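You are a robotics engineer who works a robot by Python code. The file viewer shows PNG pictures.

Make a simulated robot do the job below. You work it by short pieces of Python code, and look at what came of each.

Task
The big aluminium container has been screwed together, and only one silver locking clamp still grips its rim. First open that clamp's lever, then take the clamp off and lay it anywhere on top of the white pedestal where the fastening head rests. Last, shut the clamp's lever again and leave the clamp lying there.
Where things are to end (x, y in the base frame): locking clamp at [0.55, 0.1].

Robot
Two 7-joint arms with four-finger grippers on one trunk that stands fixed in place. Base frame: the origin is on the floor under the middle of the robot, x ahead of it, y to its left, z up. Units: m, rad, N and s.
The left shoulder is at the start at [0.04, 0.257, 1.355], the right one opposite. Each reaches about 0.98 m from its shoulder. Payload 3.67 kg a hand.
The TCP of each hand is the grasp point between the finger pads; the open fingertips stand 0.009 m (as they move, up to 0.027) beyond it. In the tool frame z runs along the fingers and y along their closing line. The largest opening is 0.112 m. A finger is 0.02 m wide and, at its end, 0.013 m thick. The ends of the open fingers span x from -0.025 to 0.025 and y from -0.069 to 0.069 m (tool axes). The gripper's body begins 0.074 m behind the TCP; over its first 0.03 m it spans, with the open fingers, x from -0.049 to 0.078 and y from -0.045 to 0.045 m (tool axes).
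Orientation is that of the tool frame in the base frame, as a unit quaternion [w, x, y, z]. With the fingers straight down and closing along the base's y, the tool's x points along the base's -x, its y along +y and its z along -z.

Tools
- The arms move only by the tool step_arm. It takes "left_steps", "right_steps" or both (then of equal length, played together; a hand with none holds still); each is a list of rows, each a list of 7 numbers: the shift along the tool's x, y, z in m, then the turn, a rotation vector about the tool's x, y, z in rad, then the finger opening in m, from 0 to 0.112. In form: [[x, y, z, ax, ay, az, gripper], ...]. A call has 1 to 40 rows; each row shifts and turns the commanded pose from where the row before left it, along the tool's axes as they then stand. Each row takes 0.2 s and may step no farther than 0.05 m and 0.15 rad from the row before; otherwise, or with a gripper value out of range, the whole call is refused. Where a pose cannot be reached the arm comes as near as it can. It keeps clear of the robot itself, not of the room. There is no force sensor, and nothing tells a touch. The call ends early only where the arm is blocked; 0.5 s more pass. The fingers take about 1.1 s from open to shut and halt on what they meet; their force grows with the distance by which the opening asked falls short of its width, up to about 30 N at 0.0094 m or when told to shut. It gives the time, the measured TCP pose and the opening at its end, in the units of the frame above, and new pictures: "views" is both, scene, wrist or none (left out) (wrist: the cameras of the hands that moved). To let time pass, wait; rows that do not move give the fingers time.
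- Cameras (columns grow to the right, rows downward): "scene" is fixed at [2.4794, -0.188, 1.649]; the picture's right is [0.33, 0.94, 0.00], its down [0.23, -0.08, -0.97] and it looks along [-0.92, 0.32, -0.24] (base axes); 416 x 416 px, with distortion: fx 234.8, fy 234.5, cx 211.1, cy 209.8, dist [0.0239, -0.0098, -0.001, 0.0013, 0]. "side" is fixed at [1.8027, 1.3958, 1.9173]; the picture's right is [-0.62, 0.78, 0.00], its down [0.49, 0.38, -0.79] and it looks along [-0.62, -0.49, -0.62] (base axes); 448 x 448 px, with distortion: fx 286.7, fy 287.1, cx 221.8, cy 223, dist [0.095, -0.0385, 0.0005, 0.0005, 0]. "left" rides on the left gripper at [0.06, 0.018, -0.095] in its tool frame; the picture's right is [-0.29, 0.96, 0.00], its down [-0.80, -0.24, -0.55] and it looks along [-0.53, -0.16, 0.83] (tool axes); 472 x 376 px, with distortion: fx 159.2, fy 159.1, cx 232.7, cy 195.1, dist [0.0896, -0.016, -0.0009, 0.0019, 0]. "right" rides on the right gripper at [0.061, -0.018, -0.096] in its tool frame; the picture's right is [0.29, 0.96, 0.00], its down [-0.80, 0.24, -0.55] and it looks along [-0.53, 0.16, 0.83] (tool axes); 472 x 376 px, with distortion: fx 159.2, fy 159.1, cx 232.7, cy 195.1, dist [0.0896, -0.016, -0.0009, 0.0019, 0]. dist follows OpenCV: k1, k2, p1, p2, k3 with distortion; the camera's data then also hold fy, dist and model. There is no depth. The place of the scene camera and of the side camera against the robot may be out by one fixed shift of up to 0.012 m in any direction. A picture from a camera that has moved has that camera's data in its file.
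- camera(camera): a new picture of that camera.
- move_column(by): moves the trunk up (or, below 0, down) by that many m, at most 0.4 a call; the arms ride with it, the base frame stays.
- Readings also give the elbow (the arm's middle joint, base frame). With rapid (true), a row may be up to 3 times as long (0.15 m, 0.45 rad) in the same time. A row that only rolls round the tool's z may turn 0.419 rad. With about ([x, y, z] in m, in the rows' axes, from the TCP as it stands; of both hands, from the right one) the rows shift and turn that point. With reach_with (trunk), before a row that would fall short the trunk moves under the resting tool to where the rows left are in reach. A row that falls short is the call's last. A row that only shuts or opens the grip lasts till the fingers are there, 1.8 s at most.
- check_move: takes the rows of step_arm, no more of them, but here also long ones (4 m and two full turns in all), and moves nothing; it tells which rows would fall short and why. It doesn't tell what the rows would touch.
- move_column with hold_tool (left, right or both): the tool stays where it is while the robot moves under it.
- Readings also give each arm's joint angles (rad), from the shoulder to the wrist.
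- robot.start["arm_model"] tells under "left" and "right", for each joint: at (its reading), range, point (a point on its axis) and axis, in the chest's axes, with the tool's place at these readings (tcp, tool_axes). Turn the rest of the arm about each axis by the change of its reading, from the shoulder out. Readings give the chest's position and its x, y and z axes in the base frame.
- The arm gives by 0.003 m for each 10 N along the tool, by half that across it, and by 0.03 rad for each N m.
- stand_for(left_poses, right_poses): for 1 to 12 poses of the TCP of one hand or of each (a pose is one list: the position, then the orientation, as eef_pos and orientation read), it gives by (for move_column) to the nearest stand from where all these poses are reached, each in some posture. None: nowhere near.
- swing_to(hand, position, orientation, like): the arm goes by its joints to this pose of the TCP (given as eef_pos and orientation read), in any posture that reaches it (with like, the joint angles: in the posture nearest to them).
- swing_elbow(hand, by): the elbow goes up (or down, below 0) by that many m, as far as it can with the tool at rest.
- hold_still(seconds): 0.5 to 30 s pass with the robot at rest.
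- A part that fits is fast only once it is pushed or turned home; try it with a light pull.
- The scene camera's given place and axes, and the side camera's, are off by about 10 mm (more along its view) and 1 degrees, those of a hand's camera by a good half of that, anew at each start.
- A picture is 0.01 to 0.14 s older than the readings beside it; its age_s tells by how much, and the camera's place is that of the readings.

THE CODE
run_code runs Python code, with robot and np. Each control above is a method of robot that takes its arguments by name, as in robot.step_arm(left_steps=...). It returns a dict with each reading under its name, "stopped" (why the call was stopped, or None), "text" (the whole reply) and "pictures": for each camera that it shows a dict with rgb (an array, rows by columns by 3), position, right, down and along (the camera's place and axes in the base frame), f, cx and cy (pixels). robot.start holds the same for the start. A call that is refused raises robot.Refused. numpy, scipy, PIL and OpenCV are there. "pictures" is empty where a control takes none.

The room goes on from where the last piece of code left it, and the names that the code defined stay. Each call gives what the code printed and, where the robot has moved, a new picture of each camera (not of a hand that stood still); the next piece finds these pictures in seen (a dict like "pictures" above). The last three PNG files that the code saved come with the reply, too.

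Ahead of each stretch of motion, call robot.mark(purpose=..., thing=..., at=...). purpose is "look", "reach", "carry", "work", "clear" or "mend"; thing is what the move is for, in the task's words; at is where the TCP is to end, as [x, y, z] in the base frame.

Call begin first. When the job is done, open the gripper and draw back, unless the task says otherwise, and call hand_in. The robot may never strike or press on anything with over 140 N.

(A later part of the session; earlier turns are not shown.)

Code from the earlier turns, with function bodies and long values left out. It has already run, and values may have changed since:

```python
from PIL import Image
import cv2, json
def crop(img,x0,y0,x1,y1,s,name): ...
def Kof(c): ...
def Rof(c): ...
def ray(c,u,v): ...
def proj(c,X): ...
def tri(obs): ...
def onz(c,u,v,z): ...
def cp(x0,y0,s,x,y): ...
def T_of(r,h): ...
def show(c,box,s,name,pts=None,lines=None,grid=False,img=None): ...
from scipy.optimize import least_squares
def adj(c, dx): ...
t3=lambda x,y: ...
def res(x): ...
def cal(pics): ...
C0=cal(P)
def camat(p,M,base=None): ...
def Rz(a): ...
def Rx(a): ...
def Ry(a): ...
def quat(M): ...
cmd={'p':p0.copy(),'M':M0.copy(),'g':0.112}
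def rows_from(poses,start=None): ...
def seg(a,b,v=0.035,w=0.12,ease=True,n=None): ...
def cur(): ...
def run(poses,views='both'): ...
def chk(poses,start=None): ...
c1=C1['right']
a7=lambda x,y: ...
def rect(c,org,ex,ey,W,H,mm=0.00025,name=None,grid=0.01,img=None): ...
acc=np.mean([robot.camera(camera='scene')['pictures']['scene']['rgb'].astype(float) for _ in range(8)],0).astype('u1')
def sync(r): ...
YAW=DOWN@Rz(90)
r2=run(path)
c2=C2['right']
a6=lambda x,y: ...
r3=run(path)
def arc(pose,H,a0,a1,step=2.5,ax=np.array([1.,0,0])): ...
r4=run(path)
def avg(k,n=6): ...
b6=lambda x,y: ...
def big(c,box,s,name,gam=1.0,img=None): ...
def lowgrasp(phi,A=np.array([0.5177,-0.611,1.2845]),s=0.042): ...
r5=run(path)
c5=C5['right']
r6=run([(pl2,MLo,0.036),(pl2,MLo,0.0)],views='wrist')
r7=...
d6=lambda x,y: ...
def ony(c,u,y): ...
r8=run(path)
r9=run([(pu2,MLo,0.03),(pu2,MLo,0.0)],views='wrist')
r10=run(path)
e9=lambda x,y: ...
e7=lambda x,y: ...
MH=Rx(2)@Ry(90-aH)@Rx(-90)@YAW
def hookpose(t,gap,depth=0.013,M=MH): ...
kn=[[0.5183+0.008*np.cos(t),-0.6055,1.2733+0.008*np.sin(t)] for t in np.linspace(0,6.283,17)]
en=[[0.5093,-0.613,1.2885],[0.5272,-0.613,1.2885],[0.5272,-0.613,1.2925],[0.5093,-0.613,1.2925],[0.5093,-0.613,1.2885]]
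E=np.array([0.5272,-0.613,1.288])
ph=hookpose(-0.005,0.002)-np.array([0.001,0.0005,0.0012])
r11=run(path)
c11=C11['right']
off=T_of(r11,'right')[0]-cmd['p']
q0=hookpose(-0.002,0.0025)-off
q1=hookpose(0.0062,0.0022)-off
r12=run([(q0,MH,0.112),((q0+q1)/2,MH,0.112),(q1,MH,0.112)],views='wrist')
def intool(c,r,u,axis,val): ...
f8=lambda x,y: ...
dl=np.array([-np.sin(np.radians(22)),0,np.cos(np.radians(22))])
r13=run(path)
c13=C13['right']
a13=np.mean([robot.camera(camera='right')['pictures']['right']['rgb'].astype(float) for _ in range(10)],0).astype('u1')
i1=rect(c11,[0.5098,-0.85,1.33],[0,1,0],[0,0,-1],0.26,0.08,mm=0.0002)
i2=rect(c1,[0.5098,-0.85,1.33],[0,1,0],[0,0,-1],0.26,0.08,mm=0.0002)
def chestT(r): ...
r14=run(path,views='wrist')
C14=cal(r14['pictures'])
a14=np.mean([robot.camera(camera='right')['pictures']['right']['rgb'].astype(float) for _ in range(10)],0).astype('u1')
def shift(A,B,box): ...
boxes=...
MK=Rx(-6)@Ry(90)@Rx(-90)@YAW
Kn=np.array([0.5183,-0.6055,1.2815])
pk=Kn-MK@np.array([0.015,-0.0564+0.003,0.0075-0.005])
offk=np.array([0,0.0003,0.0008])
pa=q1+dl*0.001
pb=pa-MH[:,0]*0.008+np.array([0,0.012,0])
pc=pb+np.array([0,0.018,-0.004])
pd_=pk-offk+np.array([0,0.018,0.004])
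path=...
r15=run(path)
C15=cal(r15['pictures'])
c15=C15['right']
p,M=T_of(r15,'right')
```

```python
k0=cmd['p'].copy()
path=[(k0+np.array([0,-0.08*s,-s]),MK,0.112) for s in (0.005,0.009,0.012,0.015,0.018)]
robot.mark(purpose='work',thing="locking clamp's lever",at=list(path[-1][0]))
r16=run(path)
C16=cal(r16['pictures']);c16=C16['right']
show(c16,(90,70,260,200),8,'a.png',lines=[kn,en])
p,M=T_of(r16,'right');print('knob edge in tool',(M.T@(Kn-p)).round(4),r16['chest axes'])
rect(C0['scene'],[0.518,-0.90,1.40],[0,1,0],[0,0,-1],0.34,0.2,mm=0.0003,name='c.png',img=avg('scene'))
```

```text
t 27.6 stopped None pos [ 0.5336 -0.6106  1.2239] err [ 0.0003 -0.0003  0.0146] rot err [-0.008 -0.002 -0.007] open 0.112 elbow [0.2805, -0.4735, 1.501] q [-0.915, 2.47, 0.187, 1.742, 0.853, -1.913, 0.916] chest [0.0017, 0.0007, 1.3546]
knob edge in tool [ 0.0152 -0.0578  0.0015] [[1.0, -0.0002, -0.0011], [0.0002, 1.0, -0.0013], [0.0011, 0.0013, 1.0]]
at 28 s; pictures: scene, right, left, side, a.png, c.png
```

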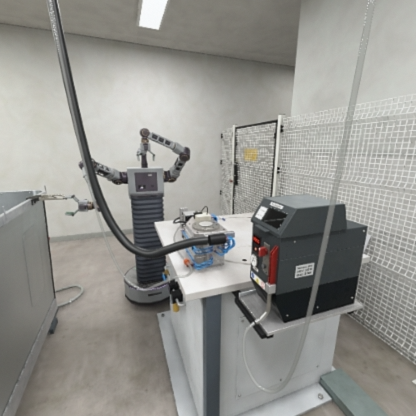

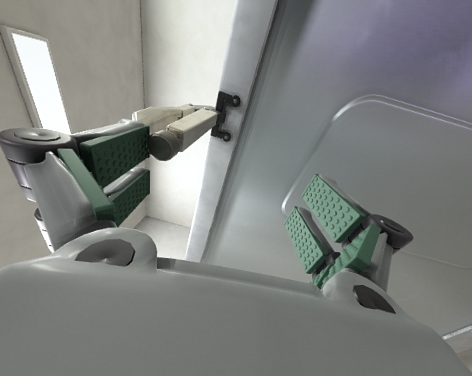

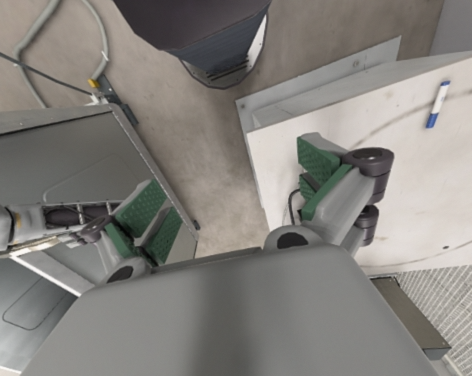

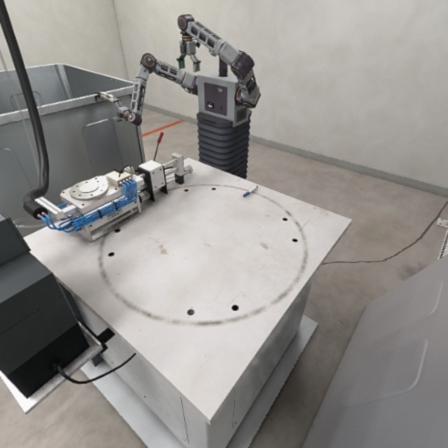

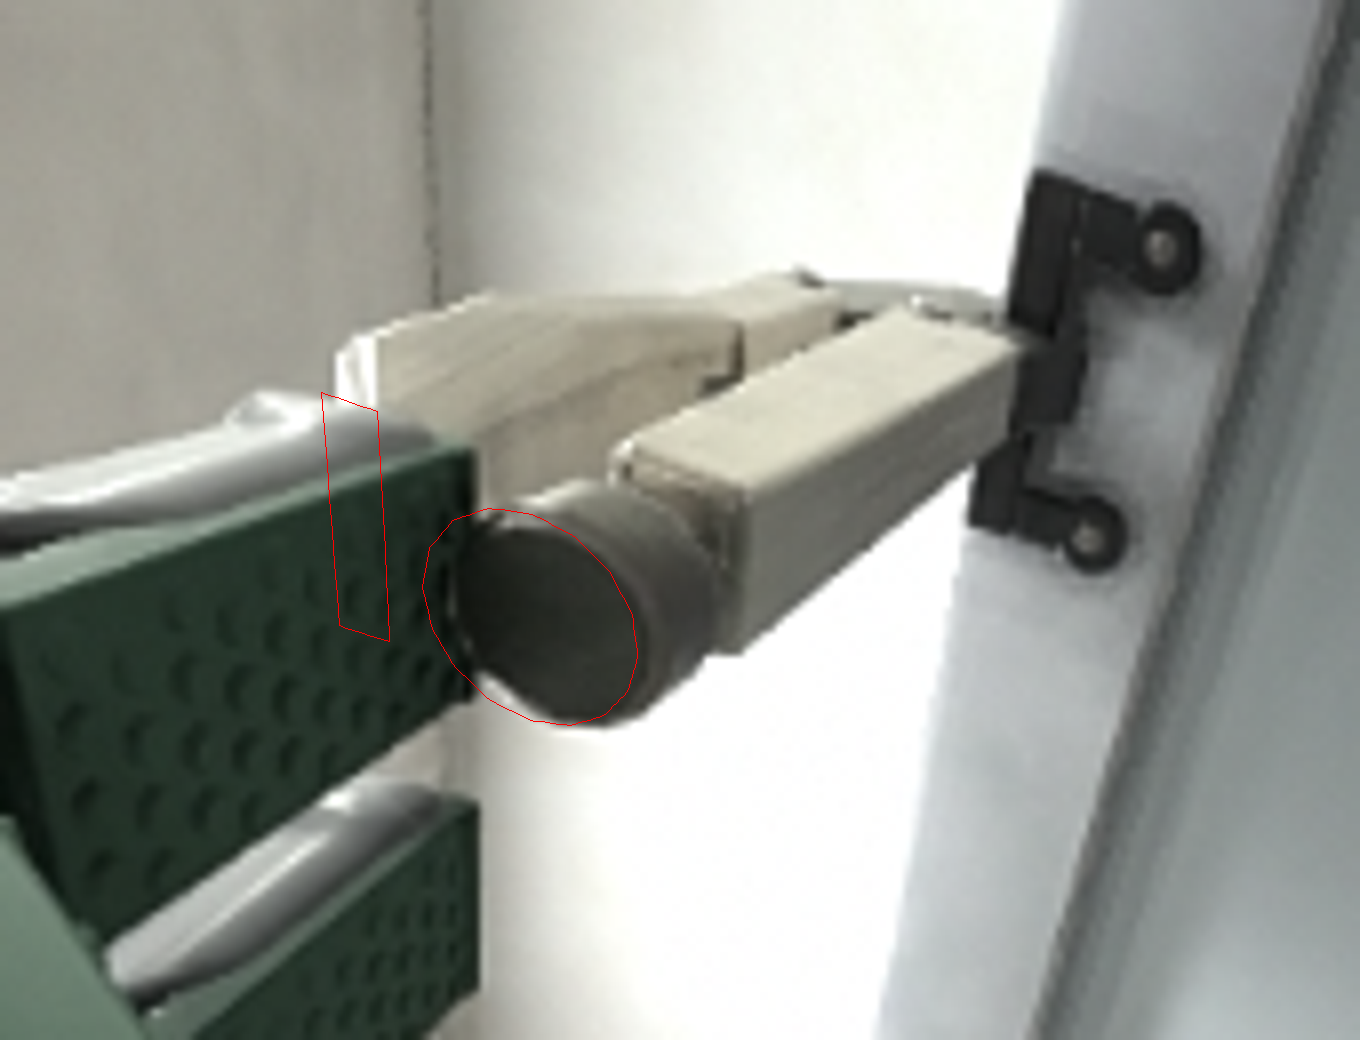

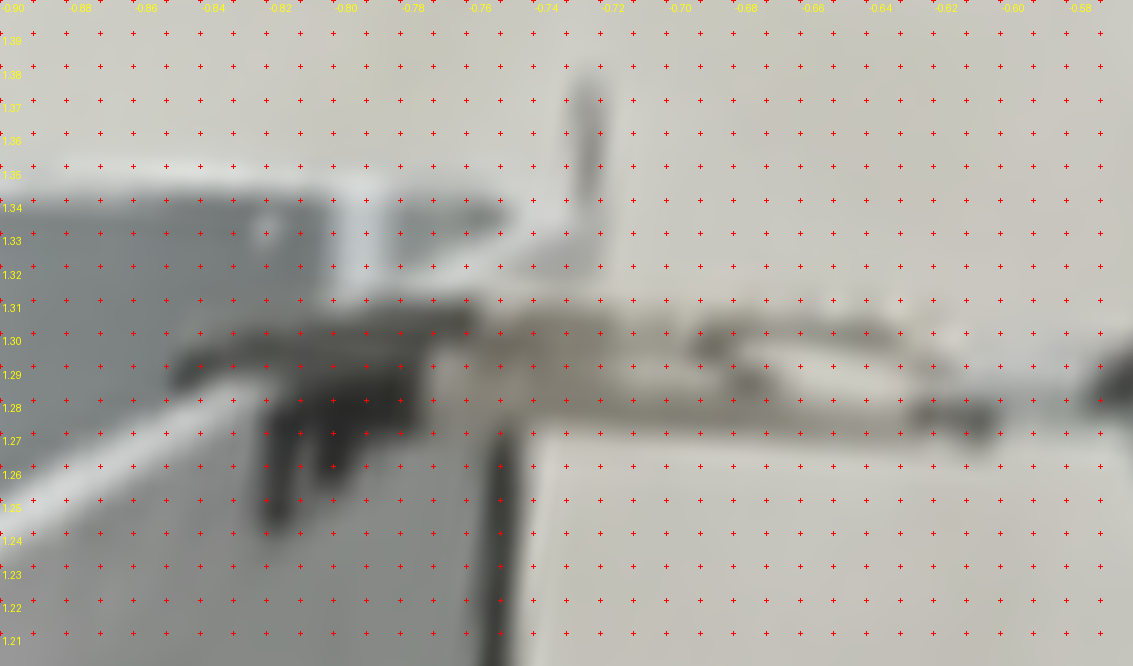

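```python
a16=np.mean([robot.camera(camera='right')['pictures']['right']['rgb'].astype(float) for _ in range(12)],0)
def stretch(img,box,s,name,lo,hi):
    x0,y0,x1,y1=box;a=np.clip((img[y0:y1,x0:x1].astype(float)-lo)/(hi-lo),0,1)
    Image.fromarray((a*255).astype('u1')).resize(((x1-x0)*s,(y1-y0)*s),Image.LANCZOS).save(name)
stretch(a16,(128,95,228,150),14,'a.png',70,230)
stretch(c15['rgb'],(134,98,234,153),14,'b.png',70,230)
i1=rect(c15,[0.5093,-0.85,1.33],[0,1,0],[0,0,-1],0.26,0.08,mm=0.0002)
i2=rect(c16,[0.5093,-0.85,1.33],[0,1,0],[0,0,-1],0.26,0.08,mm=0.0002,img=a16.astype('u1'))
Image.fromarray(np.vstack([np.array(i) for i in (i1,i2)])).save('c.png')
```

```text
at 28 s; pictures: a.png, b.png, c.png
```

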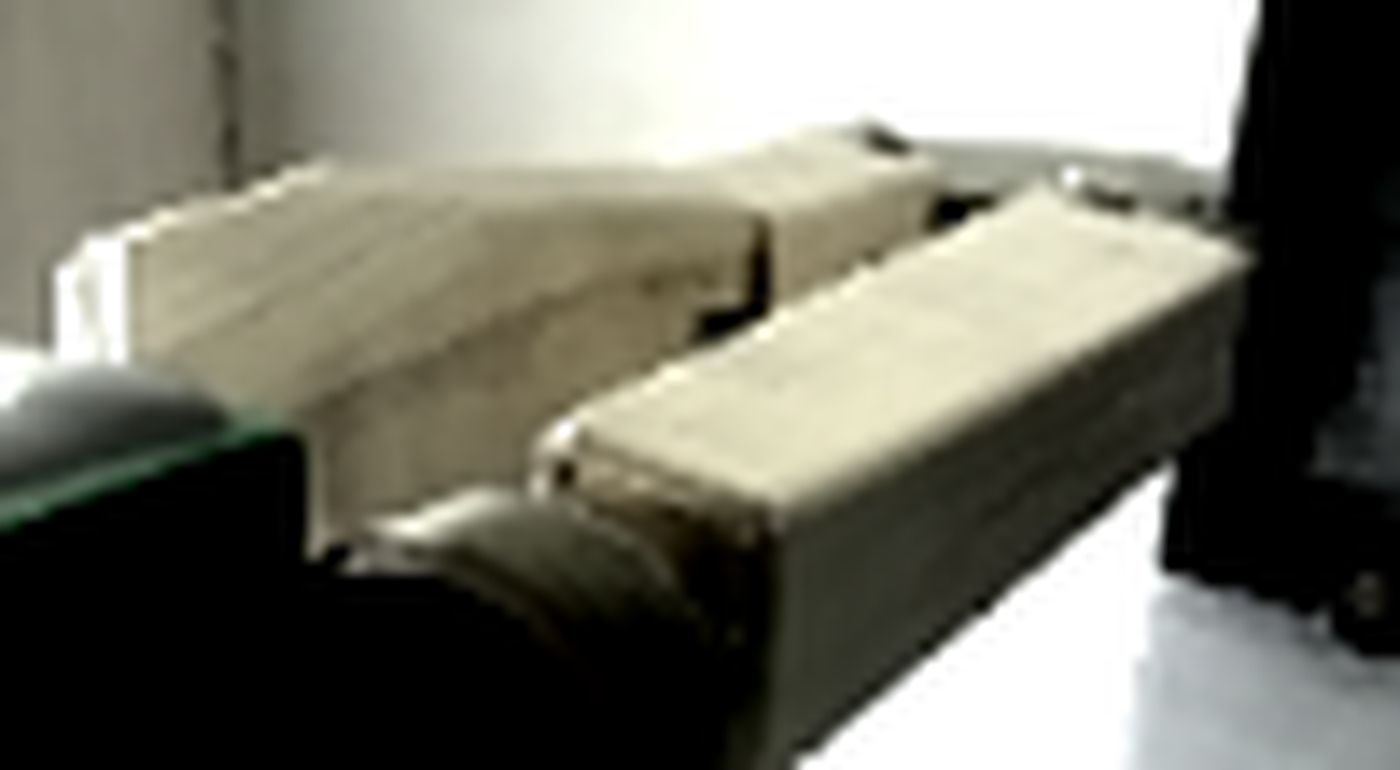

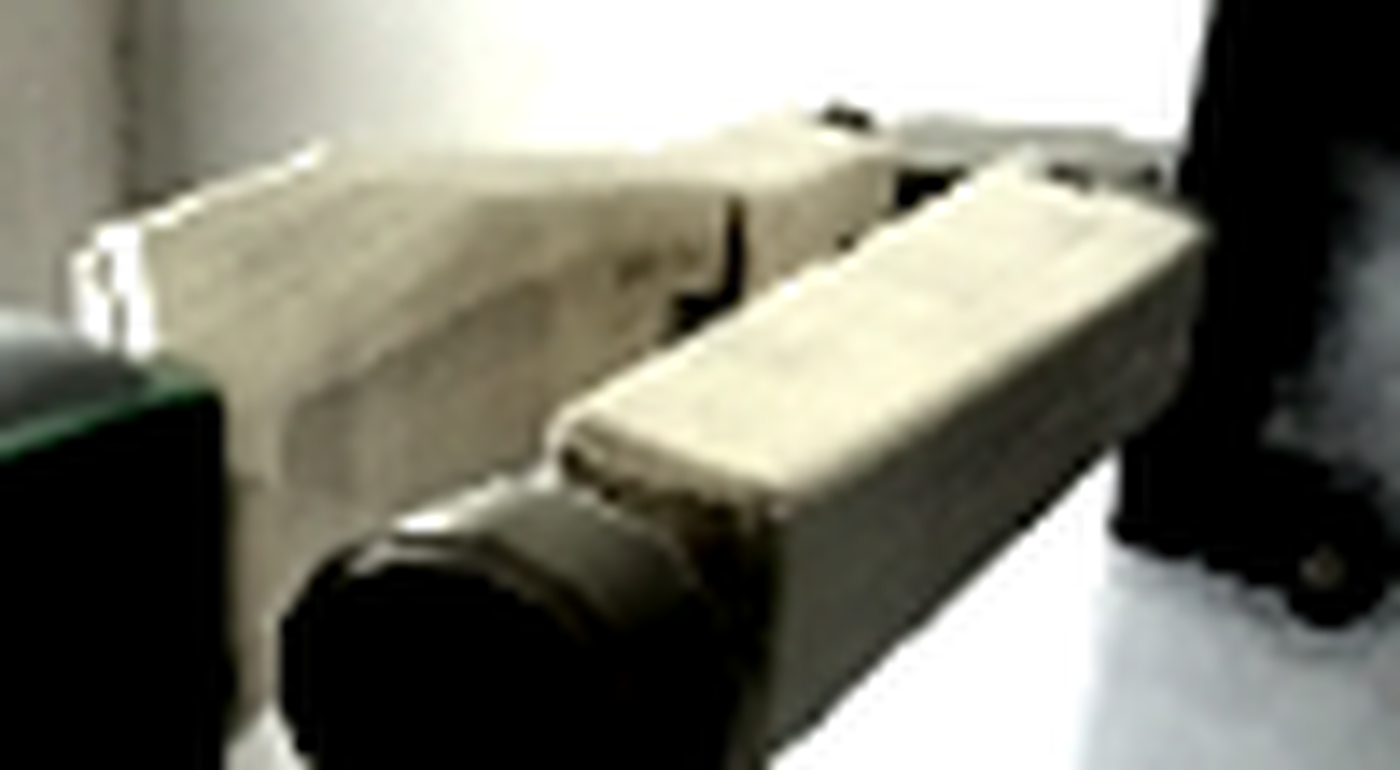

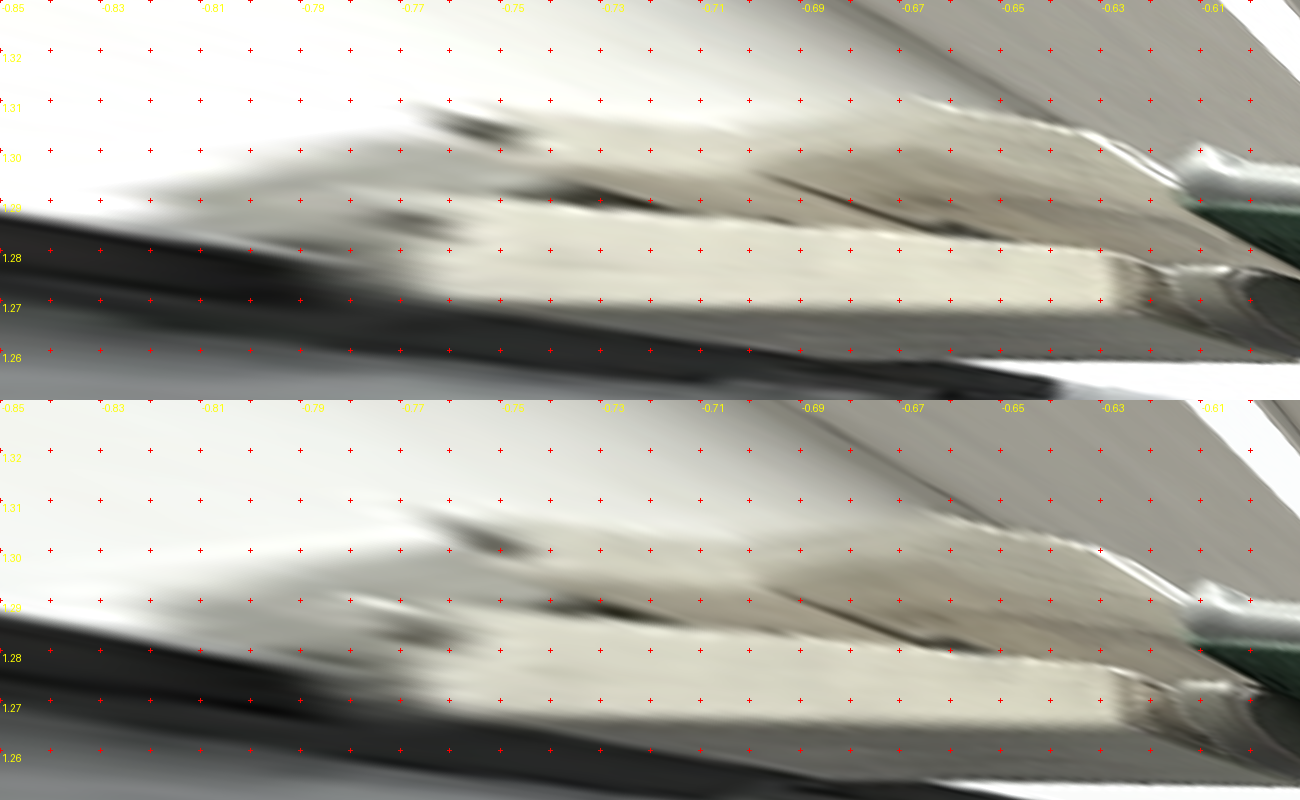

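```python
MS=Rx(0)@Ry(90)@Rx(-90)@YAW
ps=np.array([0.5333,-0.608,1.283])-np.array([-0.0005,-0.0005,0.002])
robot.mark(purpose='mend',thing="locking clamp's lever",at=list(ps))
pa=k0+np.array([0,0.001,-0.004]);pb=k0+np.array([0,0.008,0.008])
path=[(pa,MK,0.112),(pb,MK,0.112),(pb+np.array([0,0.001,0.022]),Rx(2)@MK,0.112),(ps+np.array([0,0.004,-0.006]),Rx(4)@MK,0.10),(ps,MS,0.08),(ps,MS,0.0)]
r17=run(path)
C17=cal(r17['pictures']);c17=C17['right']
show(c17,(160,90,320,230),8,'a.png',lines=[kn,en])
rect(C0['scene'],[0.518,-0.90,1.40],[0,1,0],[0,0,-1],0.34,0.2,mm=0.0003,name='c.png',img=avg('scene'))
print(r17['chest axes'])
```

```text
t 29.9 stopped None pos [ 0.5358 -0.6072  1.2846] err [0.002  0.0003 0.0036] rot err [-0.006  0.006 -0.008] open 0.0383 elbow [0.2398, -0.4828, 1.5395] q [-0.702, 2.423, 0.182, 1.822, 0.887, -1.883, 0.777] chest [0.0054, -0.0004, 1.3546]
[[1.0, 0.0, -0.0038], [0.0, 1.0, 0.0008], [0.0038, -0.0008, 1.0]]
at 30 s; pictures: scene, right, side, a.png, c.png
```

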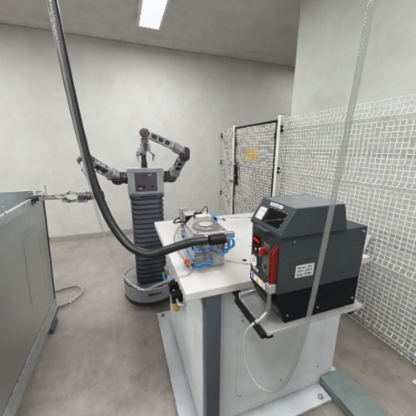

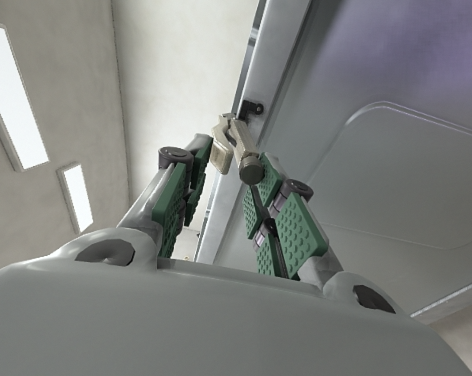

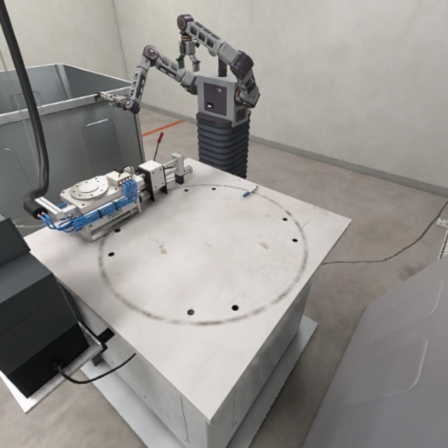

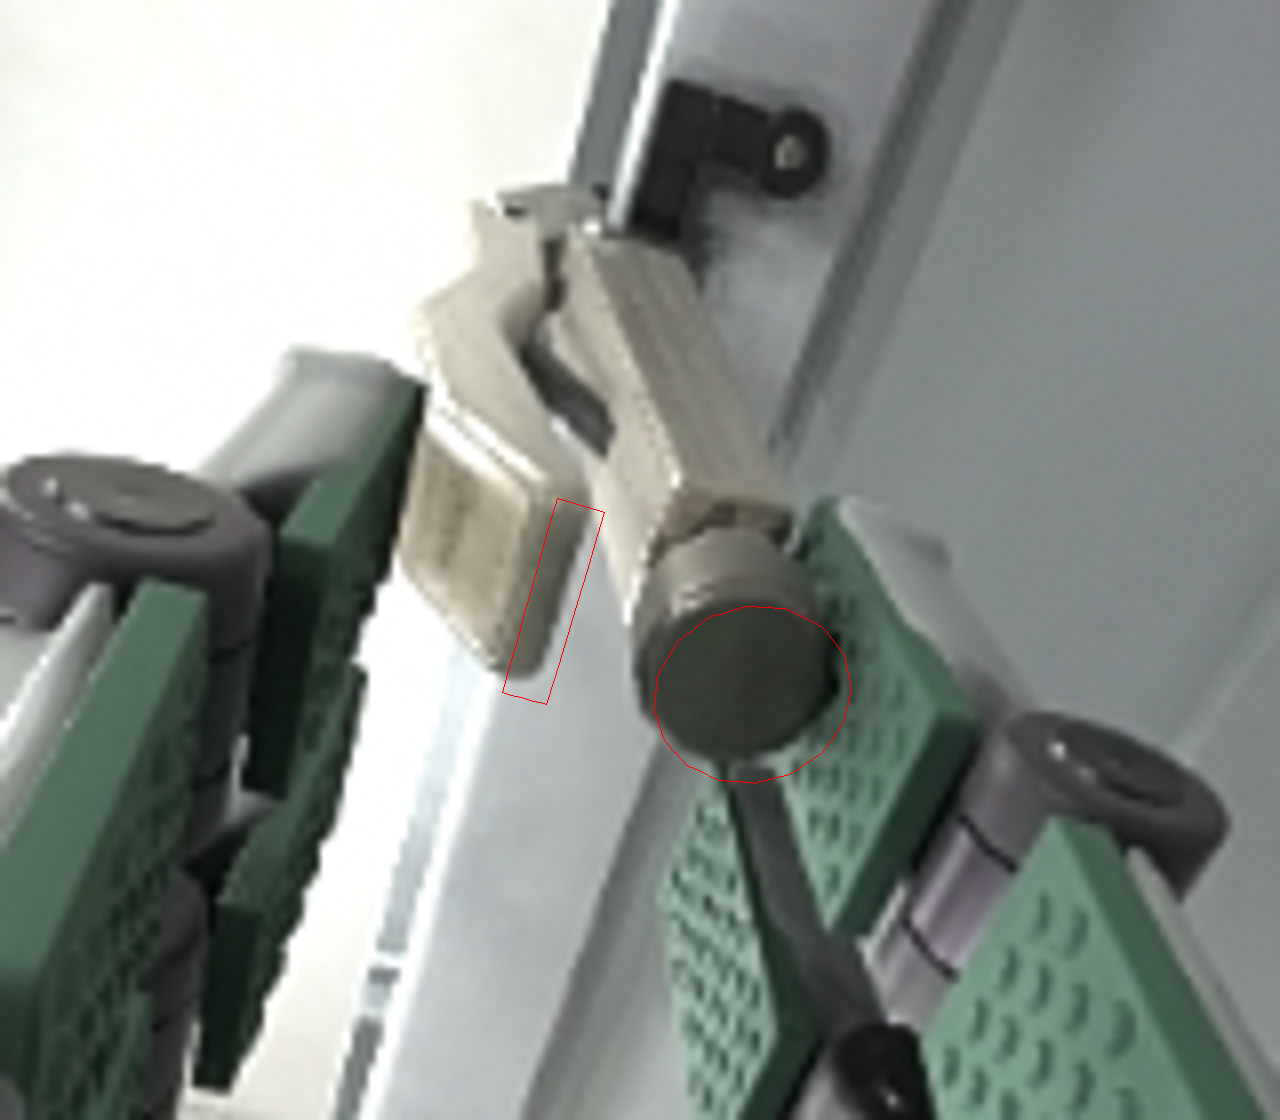

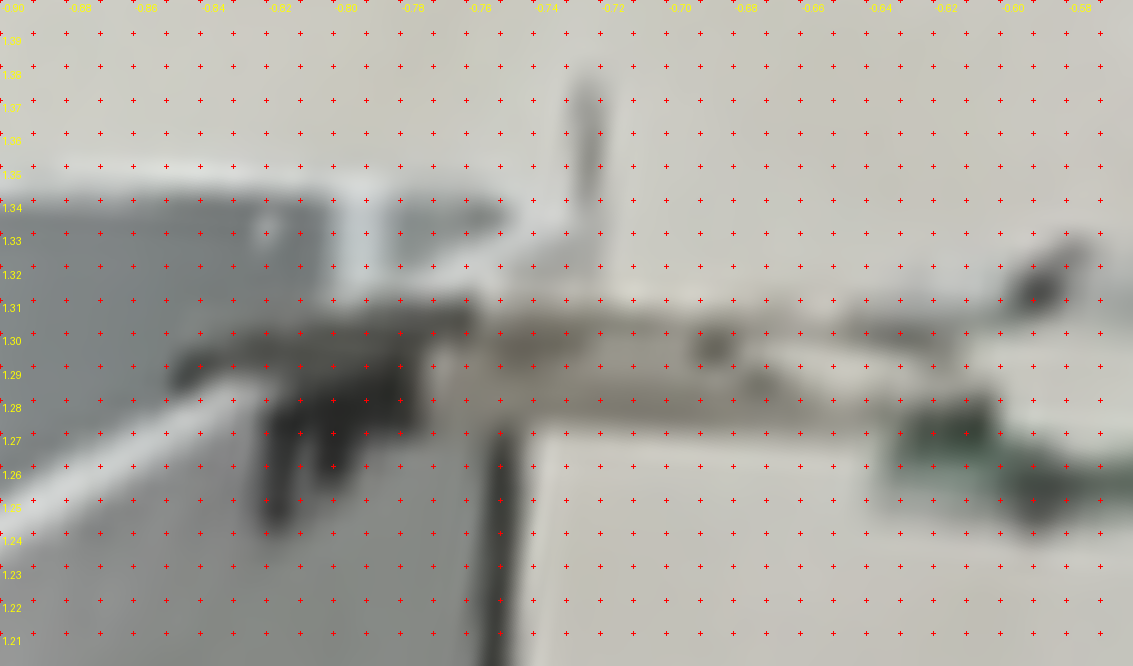

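```python
ref=acc.mean(2)
for nm,r in [('r2',r2),('r3',r3),('r4*',r4),('r5',r5),('r7*',r7),('r8',r8),('r10*',r10),('r11',r11),('r13*',r13),('r15',r15),('r16*',r16),('r17',r17)]:
    im=r['pictures']['scene']['rgb'].mean(2)
    k=np.median(ref[170:190,20:70]/im[170:190,20:70]);d=im*k-ref
    sd_=r['pictures']['side']['rgb'].mean(2)-r2['pictures']['side']['rgb'].mean(2)
    print(nm,'jaw',np.sqrt((d[195:206,25:41]**2).mean()).round(1),'handle',np.sqrt((d[194:201,41:56]**2).mean()).round(1),'container',np.sqrt((d[202:225,0:24]**2).mean()).round(1),'corner',np.sqrt((d[185:193,20:48]**2).mean()).round(1),'bottom edge',d[199,48:57].round().astype(int))
crop(c2['rgb'],0,60,200,260,6,'a.png')
crop(c5['rgb'],330,150,472,290,8,'b.png')
crop(r17['pictures']['side']['rgb'],0,50,160,140,9,'c.png')
```

```text
Traceback (most recent call last):
  File "code34", line 6, in <module>
    sd_=r['pictures']['side']['rgb'].mean(2)-r2['pictures']['side']['rgb'].mean(2)
        ~~~~~~~~~~~~~^^^^^^^^
KeyError: 'side'
at 30 s; pictures: none, as the robot has not moved
```

```python
for nm,r in [('r2',r2),('r3',r3),('r4*',r4),('r5',r5),('r7*',r7),('r8',r8),('r10*',r10),('r11',r11),('r13*',r13),('r15',r15),('r16*',r16),('r17',r17)]:
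    im=r['pictures']['scene']['rgb'].mean(2)
    k=np.median(ref[170:190,20:70]/im[170:190,20:70]);d=im*k-ref
    print(nm,'jaw',np.sqrt((d[195:206,25:41]**2).mean()).round(1),'handle',np.sqrt((d[194:201,41:56]**2).mean()).round(1),'container',np.sqrt((d[202:225,0:24]**2).mean()).round(1),'corner',np.sqrt((d[185:193,20:48]**2).mean()).round(1),'bottom edge',d[199,48:57].round().astype(int))
crop(c2['rgb'],0,60,200,260,6,'a.png')
crop(c5['rgb'],330,150,472,290,8,'b.png')
crop(avg('side'),0,50,160,140,9,'c.png')
```

```text
r2 jaw 1.1 handle 1.6 container 1.3 corner 1.4 bottom edge [ 1 -1  0 -1 -1 -1 -2 -1 -1]
r3 jaw 1.8 handle 2.2 container 1.2 corner 1.2 bottom edge [ 0 -2 -1 -1 -1 -1 -1  0 -1]
r4* jaw 3.9 handle 7.4 container 3.1 corner 1.6 bottom edge [-2  0  6  3  5  6  6  6  7]
r5 jaw 2.0 handle 3.4 container 1.0 corner 0.8 bottom edge [-1 -2  0  0 -1 -2 -2 -2 -3]
r7* jaw 2.5 handle 7.7 container 0.9 corner 0.9 bottom edge [-1 -2 -2 -7 -5 -6 -8 -7 -8]
r8 jaw 2.5 handle 5.6 container 1.1 corner 0.9 bottom edge [-2 -1 -3 -4  0 -1 -3 -3 -3]
r10* jaw 1.7 handle 4.5 container 0.9 corner 0.8 bottom edge [-2  1  5  2  4  1  4  2  2]
r11 jaw 2.3 handle 5.3 container 1.2 corner 0.9 bottom edge [-2 -2 -3 -4 -2 -1 -3 -1 -2]
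r13* jaw 1.7 handle 5.5 container 0.9 corner 0.8 bottom edge [0 1 7 4 7 6 4 6 6]
r15 jaw 2.9 handle 7.2 container 1.0 corner 0.8 bottom edge [ 1  3 -1 -2  2 -3 -1 -3 -2]
r16* jaw 4.5 handle 13.2 container 1.1 corner 0.9 bottom edge [  2   4   2  -5  -4  -9 -10 -10 -11]
r17 jaw 2.9 handle 8.8 container 0.9 corner 0.8 bottom edge [ 1  1  1 -4 -1 -2  0 -1 -1]
at 30 s; pictures: a.png, b.png, c.png
```

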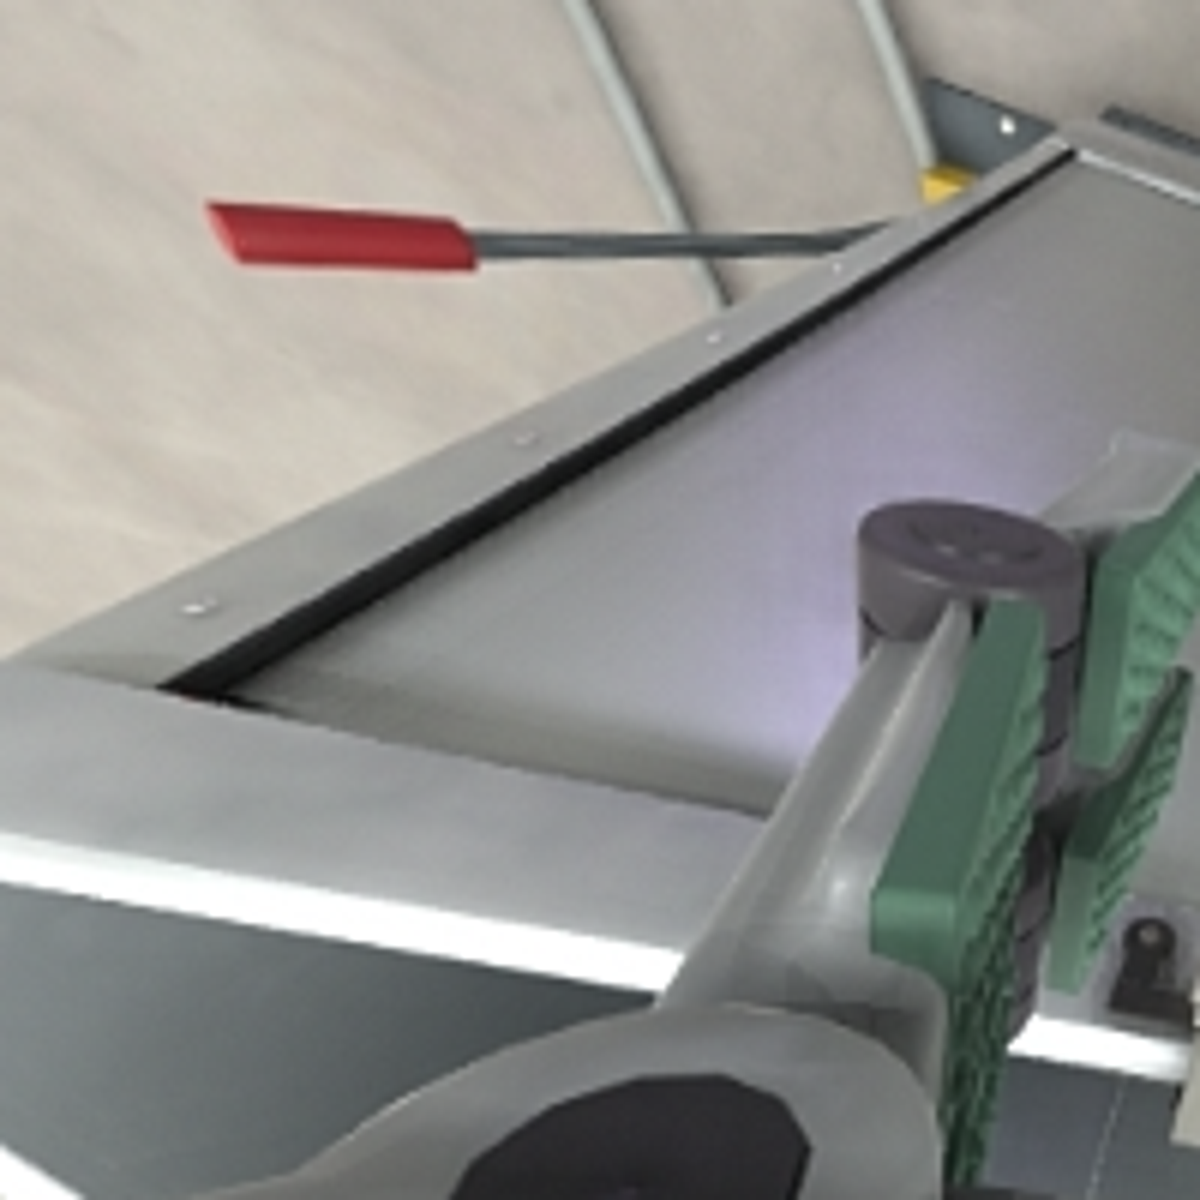

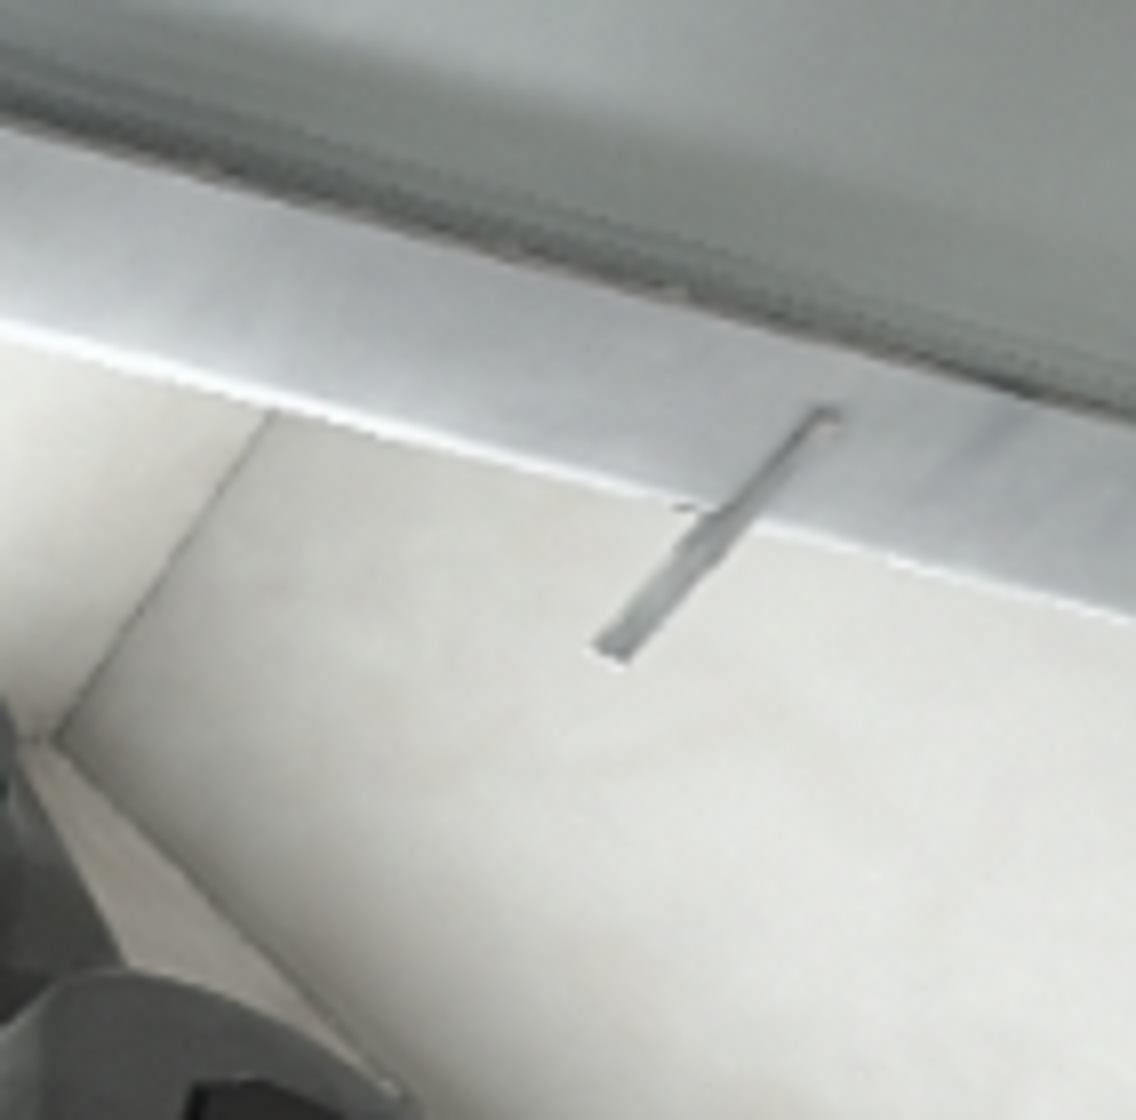

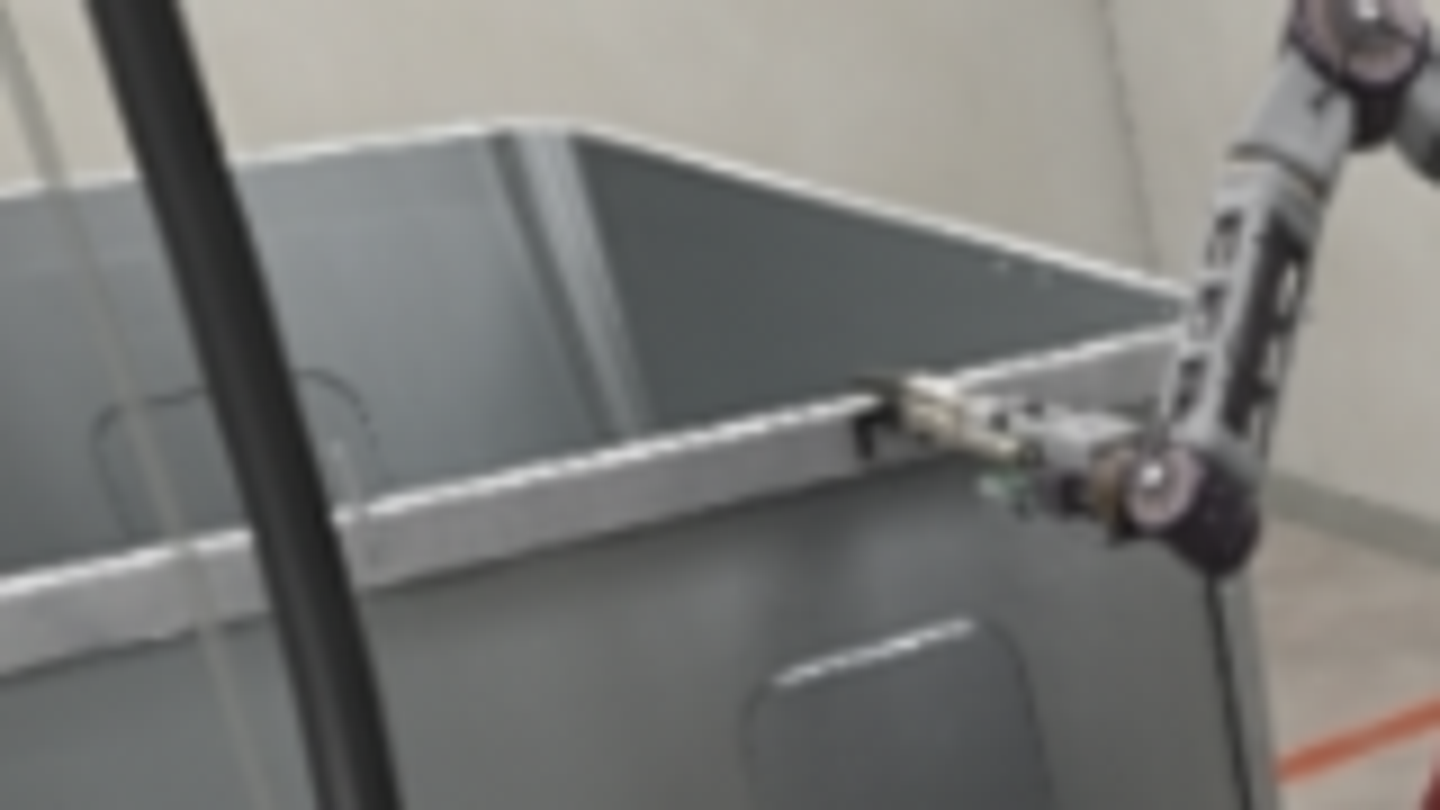

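```python
robot.mark(purpose='mend',thing="locking clamp's lever",at=list(q1+off))
pa=cmd['p'].copy();pb=pa+np.array([0.002,0.014,0.003])
pc=ph+np.array([0.002,0.016,-0.001])
path=[(pa,MS,0.06),(pb,MS,0.10)]+seg((pb,MS,0.112),(pc,MH,0.112),v=0.03,w=0.14)+[(ph+np.array([0,0.004,-0.001]),MH,0.112),(q0,MH,0.112),((q0+q1)/2,MH,0.112),(q1+np.array([0,-0.001,0.0005]),MH,0.112)]
for p,M,g in path: print((M.T@(E-p)).round(3),(M.T@(np.array([0.5183,-0.6055,1.273])-p)).round(3),round(g,3))
r18=run(path)
C18=cal(r18['pictures']);c18=C18['right']
show(c18,(250,130,390,250),8,'a.png',lines=[kn,en])
p,M=T_of(r18,'right');print('edge in tool',(M.T@(E-p)).round(4),r18['chest axes'])
```

```text
[ 0.007 -0.007  0.005] [ 0.015  0.008 -0.002] 0.06
[ 0.009 -0.004  0.019] [0.017 0.011 0.012] 0.1
[0.008 0.002 0.018] [0.017 0.017 0.011] 0.112
[0.008 0.013 0.017] [0.019 0.026 0.009] 0.112
[0.011 0.026 0.015] [0.023 0.038 0.008] 0.112
[0.017 0.038 0.013] [0.031 0.048 0.006] 0.112
[0.024 0.047 0.012] [0.039 0.056 0.005] 0.112
[0.029 0.052 0.011] [0.045 0.06  0.004] 0.112
[ 0.028  0.053 -0.001] [ 0.044  0.061 -0.008] 0.112
[ 0.026  0.052 -0.005] [ 0.041  0.06  -0.012] 0.112
[ 0.022  0.052 -0.005] [ 0.037  0.061 -0.012] 0.112
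[ 0.018  0.053 -0.006] [ 0.033  0.061 -0.013] 0.112
t 33.0 stopped None pos [ 0.515  -0.6207  1.342 ] err [ 0.0008 -0.0002 -0.0001] rot err [ 0.003  0.004 -0.008] open 0.1119 elbow [0.1816, -0.5198, 1.5434] q [-0.504, 2.274, 0.195, 1.897, 0.785, -1.93, 1.148] chest [0.004, -0.0031, 1.3551]
edge in tool [ 0.0182  0.0525 -0.0058] [[1.0, 0.0, -0.0039], [0.0, 1.0, 0.0017], [0.0039, -0.0017, 1.0]]
at 33 s; pictures: scene, right, side, a.png
```

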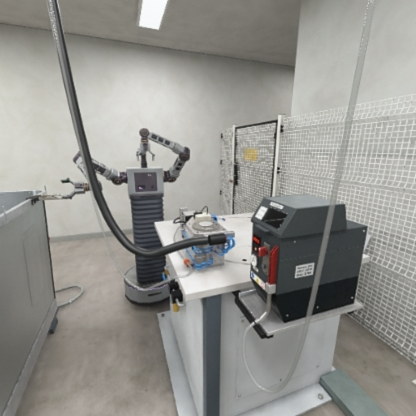

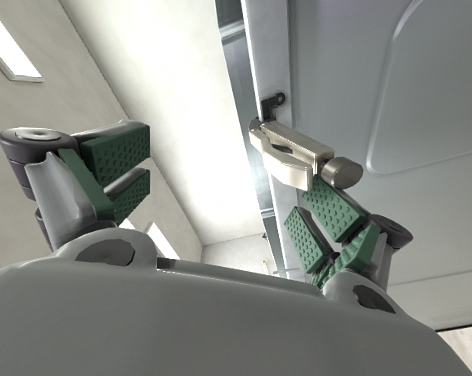

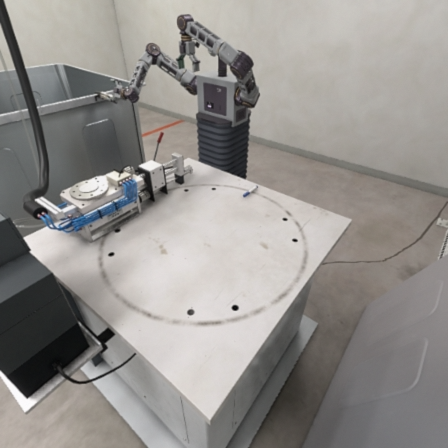

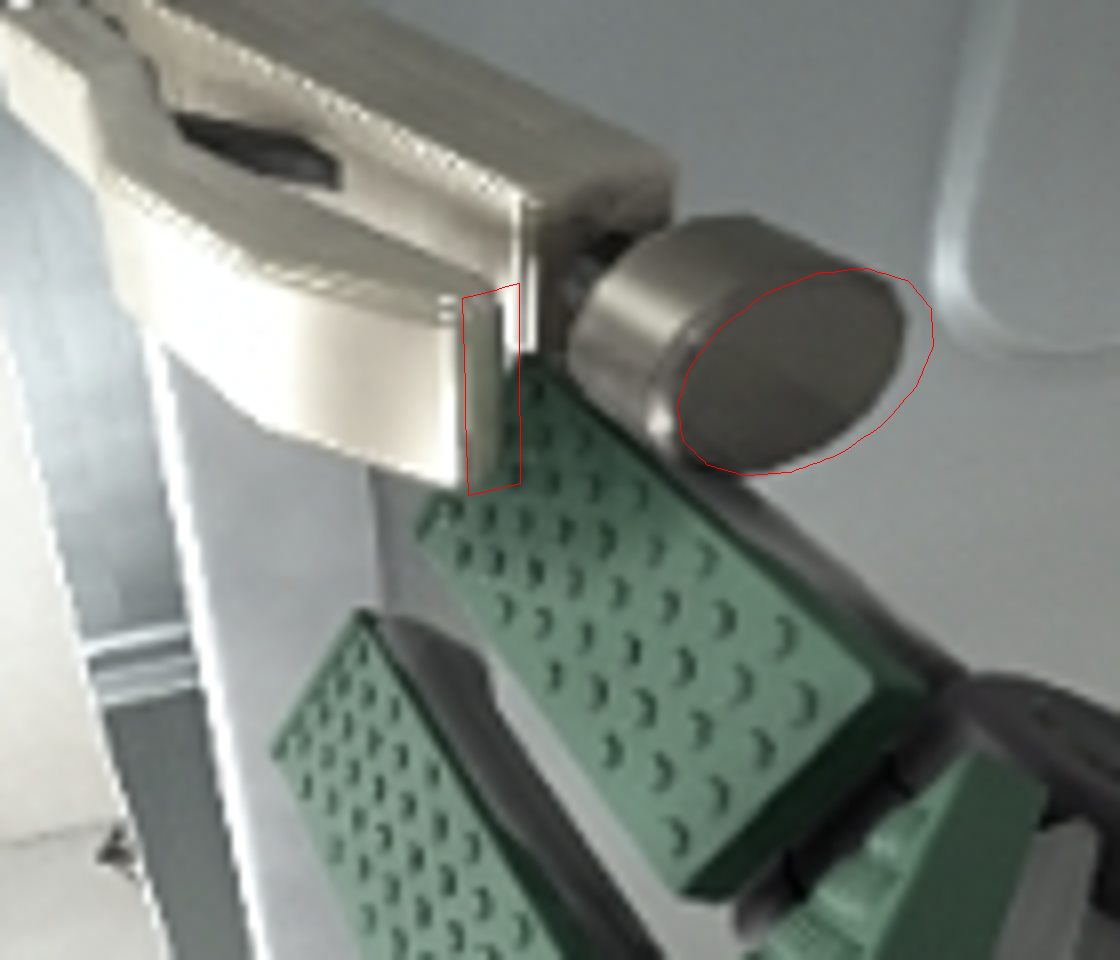

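```python
q2=cmd['p'].copy()
path=[(q2+dl*s,MH,0.112) for s in (0.005,0.010,0.015,0.019,0.022,0.024,0.026)]
robot.mark(purpose='work',thing="locking clamp's lever",at=list(path[-1][0]))
r19=run(path)
C19=cal(r19['pictures']);c19=C19['right']
show(c19,(200,60,410,250),6,'a.png',lines=[kn,en])
p,M=T_of(r19,'right');print('edge in tool',(M.T@(E-p)).round(4),r19['chest axes'])
rect(C0['scene'],[0.518,-0.90,1.40],[0,1,0],[0,0,-1],0.34,0.2,mm=0.0003,name='c.png',img=avg('scene'))
```

```text
t 35.5 stopped None pos [ 0.5044 -0.6216  1.3681] err [-0.0001 -0.0011  0.0019] rot err [ 0.     0.002 -0.005] open 0.1119 elbow [0.1618, -0.5215, 1.5559] q [-0.407, 2.271, 0.157, 1.936, 0.785, -1.932, 1.107] chest [0.0062, -0.0024, 1.3544]
edge in tool [ 0.0231  0.0803 -0.0059] [[1.0, 0.0, -0.0044], [0.0, 1.0, 0.0019], [0.0044, -0.0019, 1.0]]
at 36 s; pictures: scene, right, side, a.png, c.png
```

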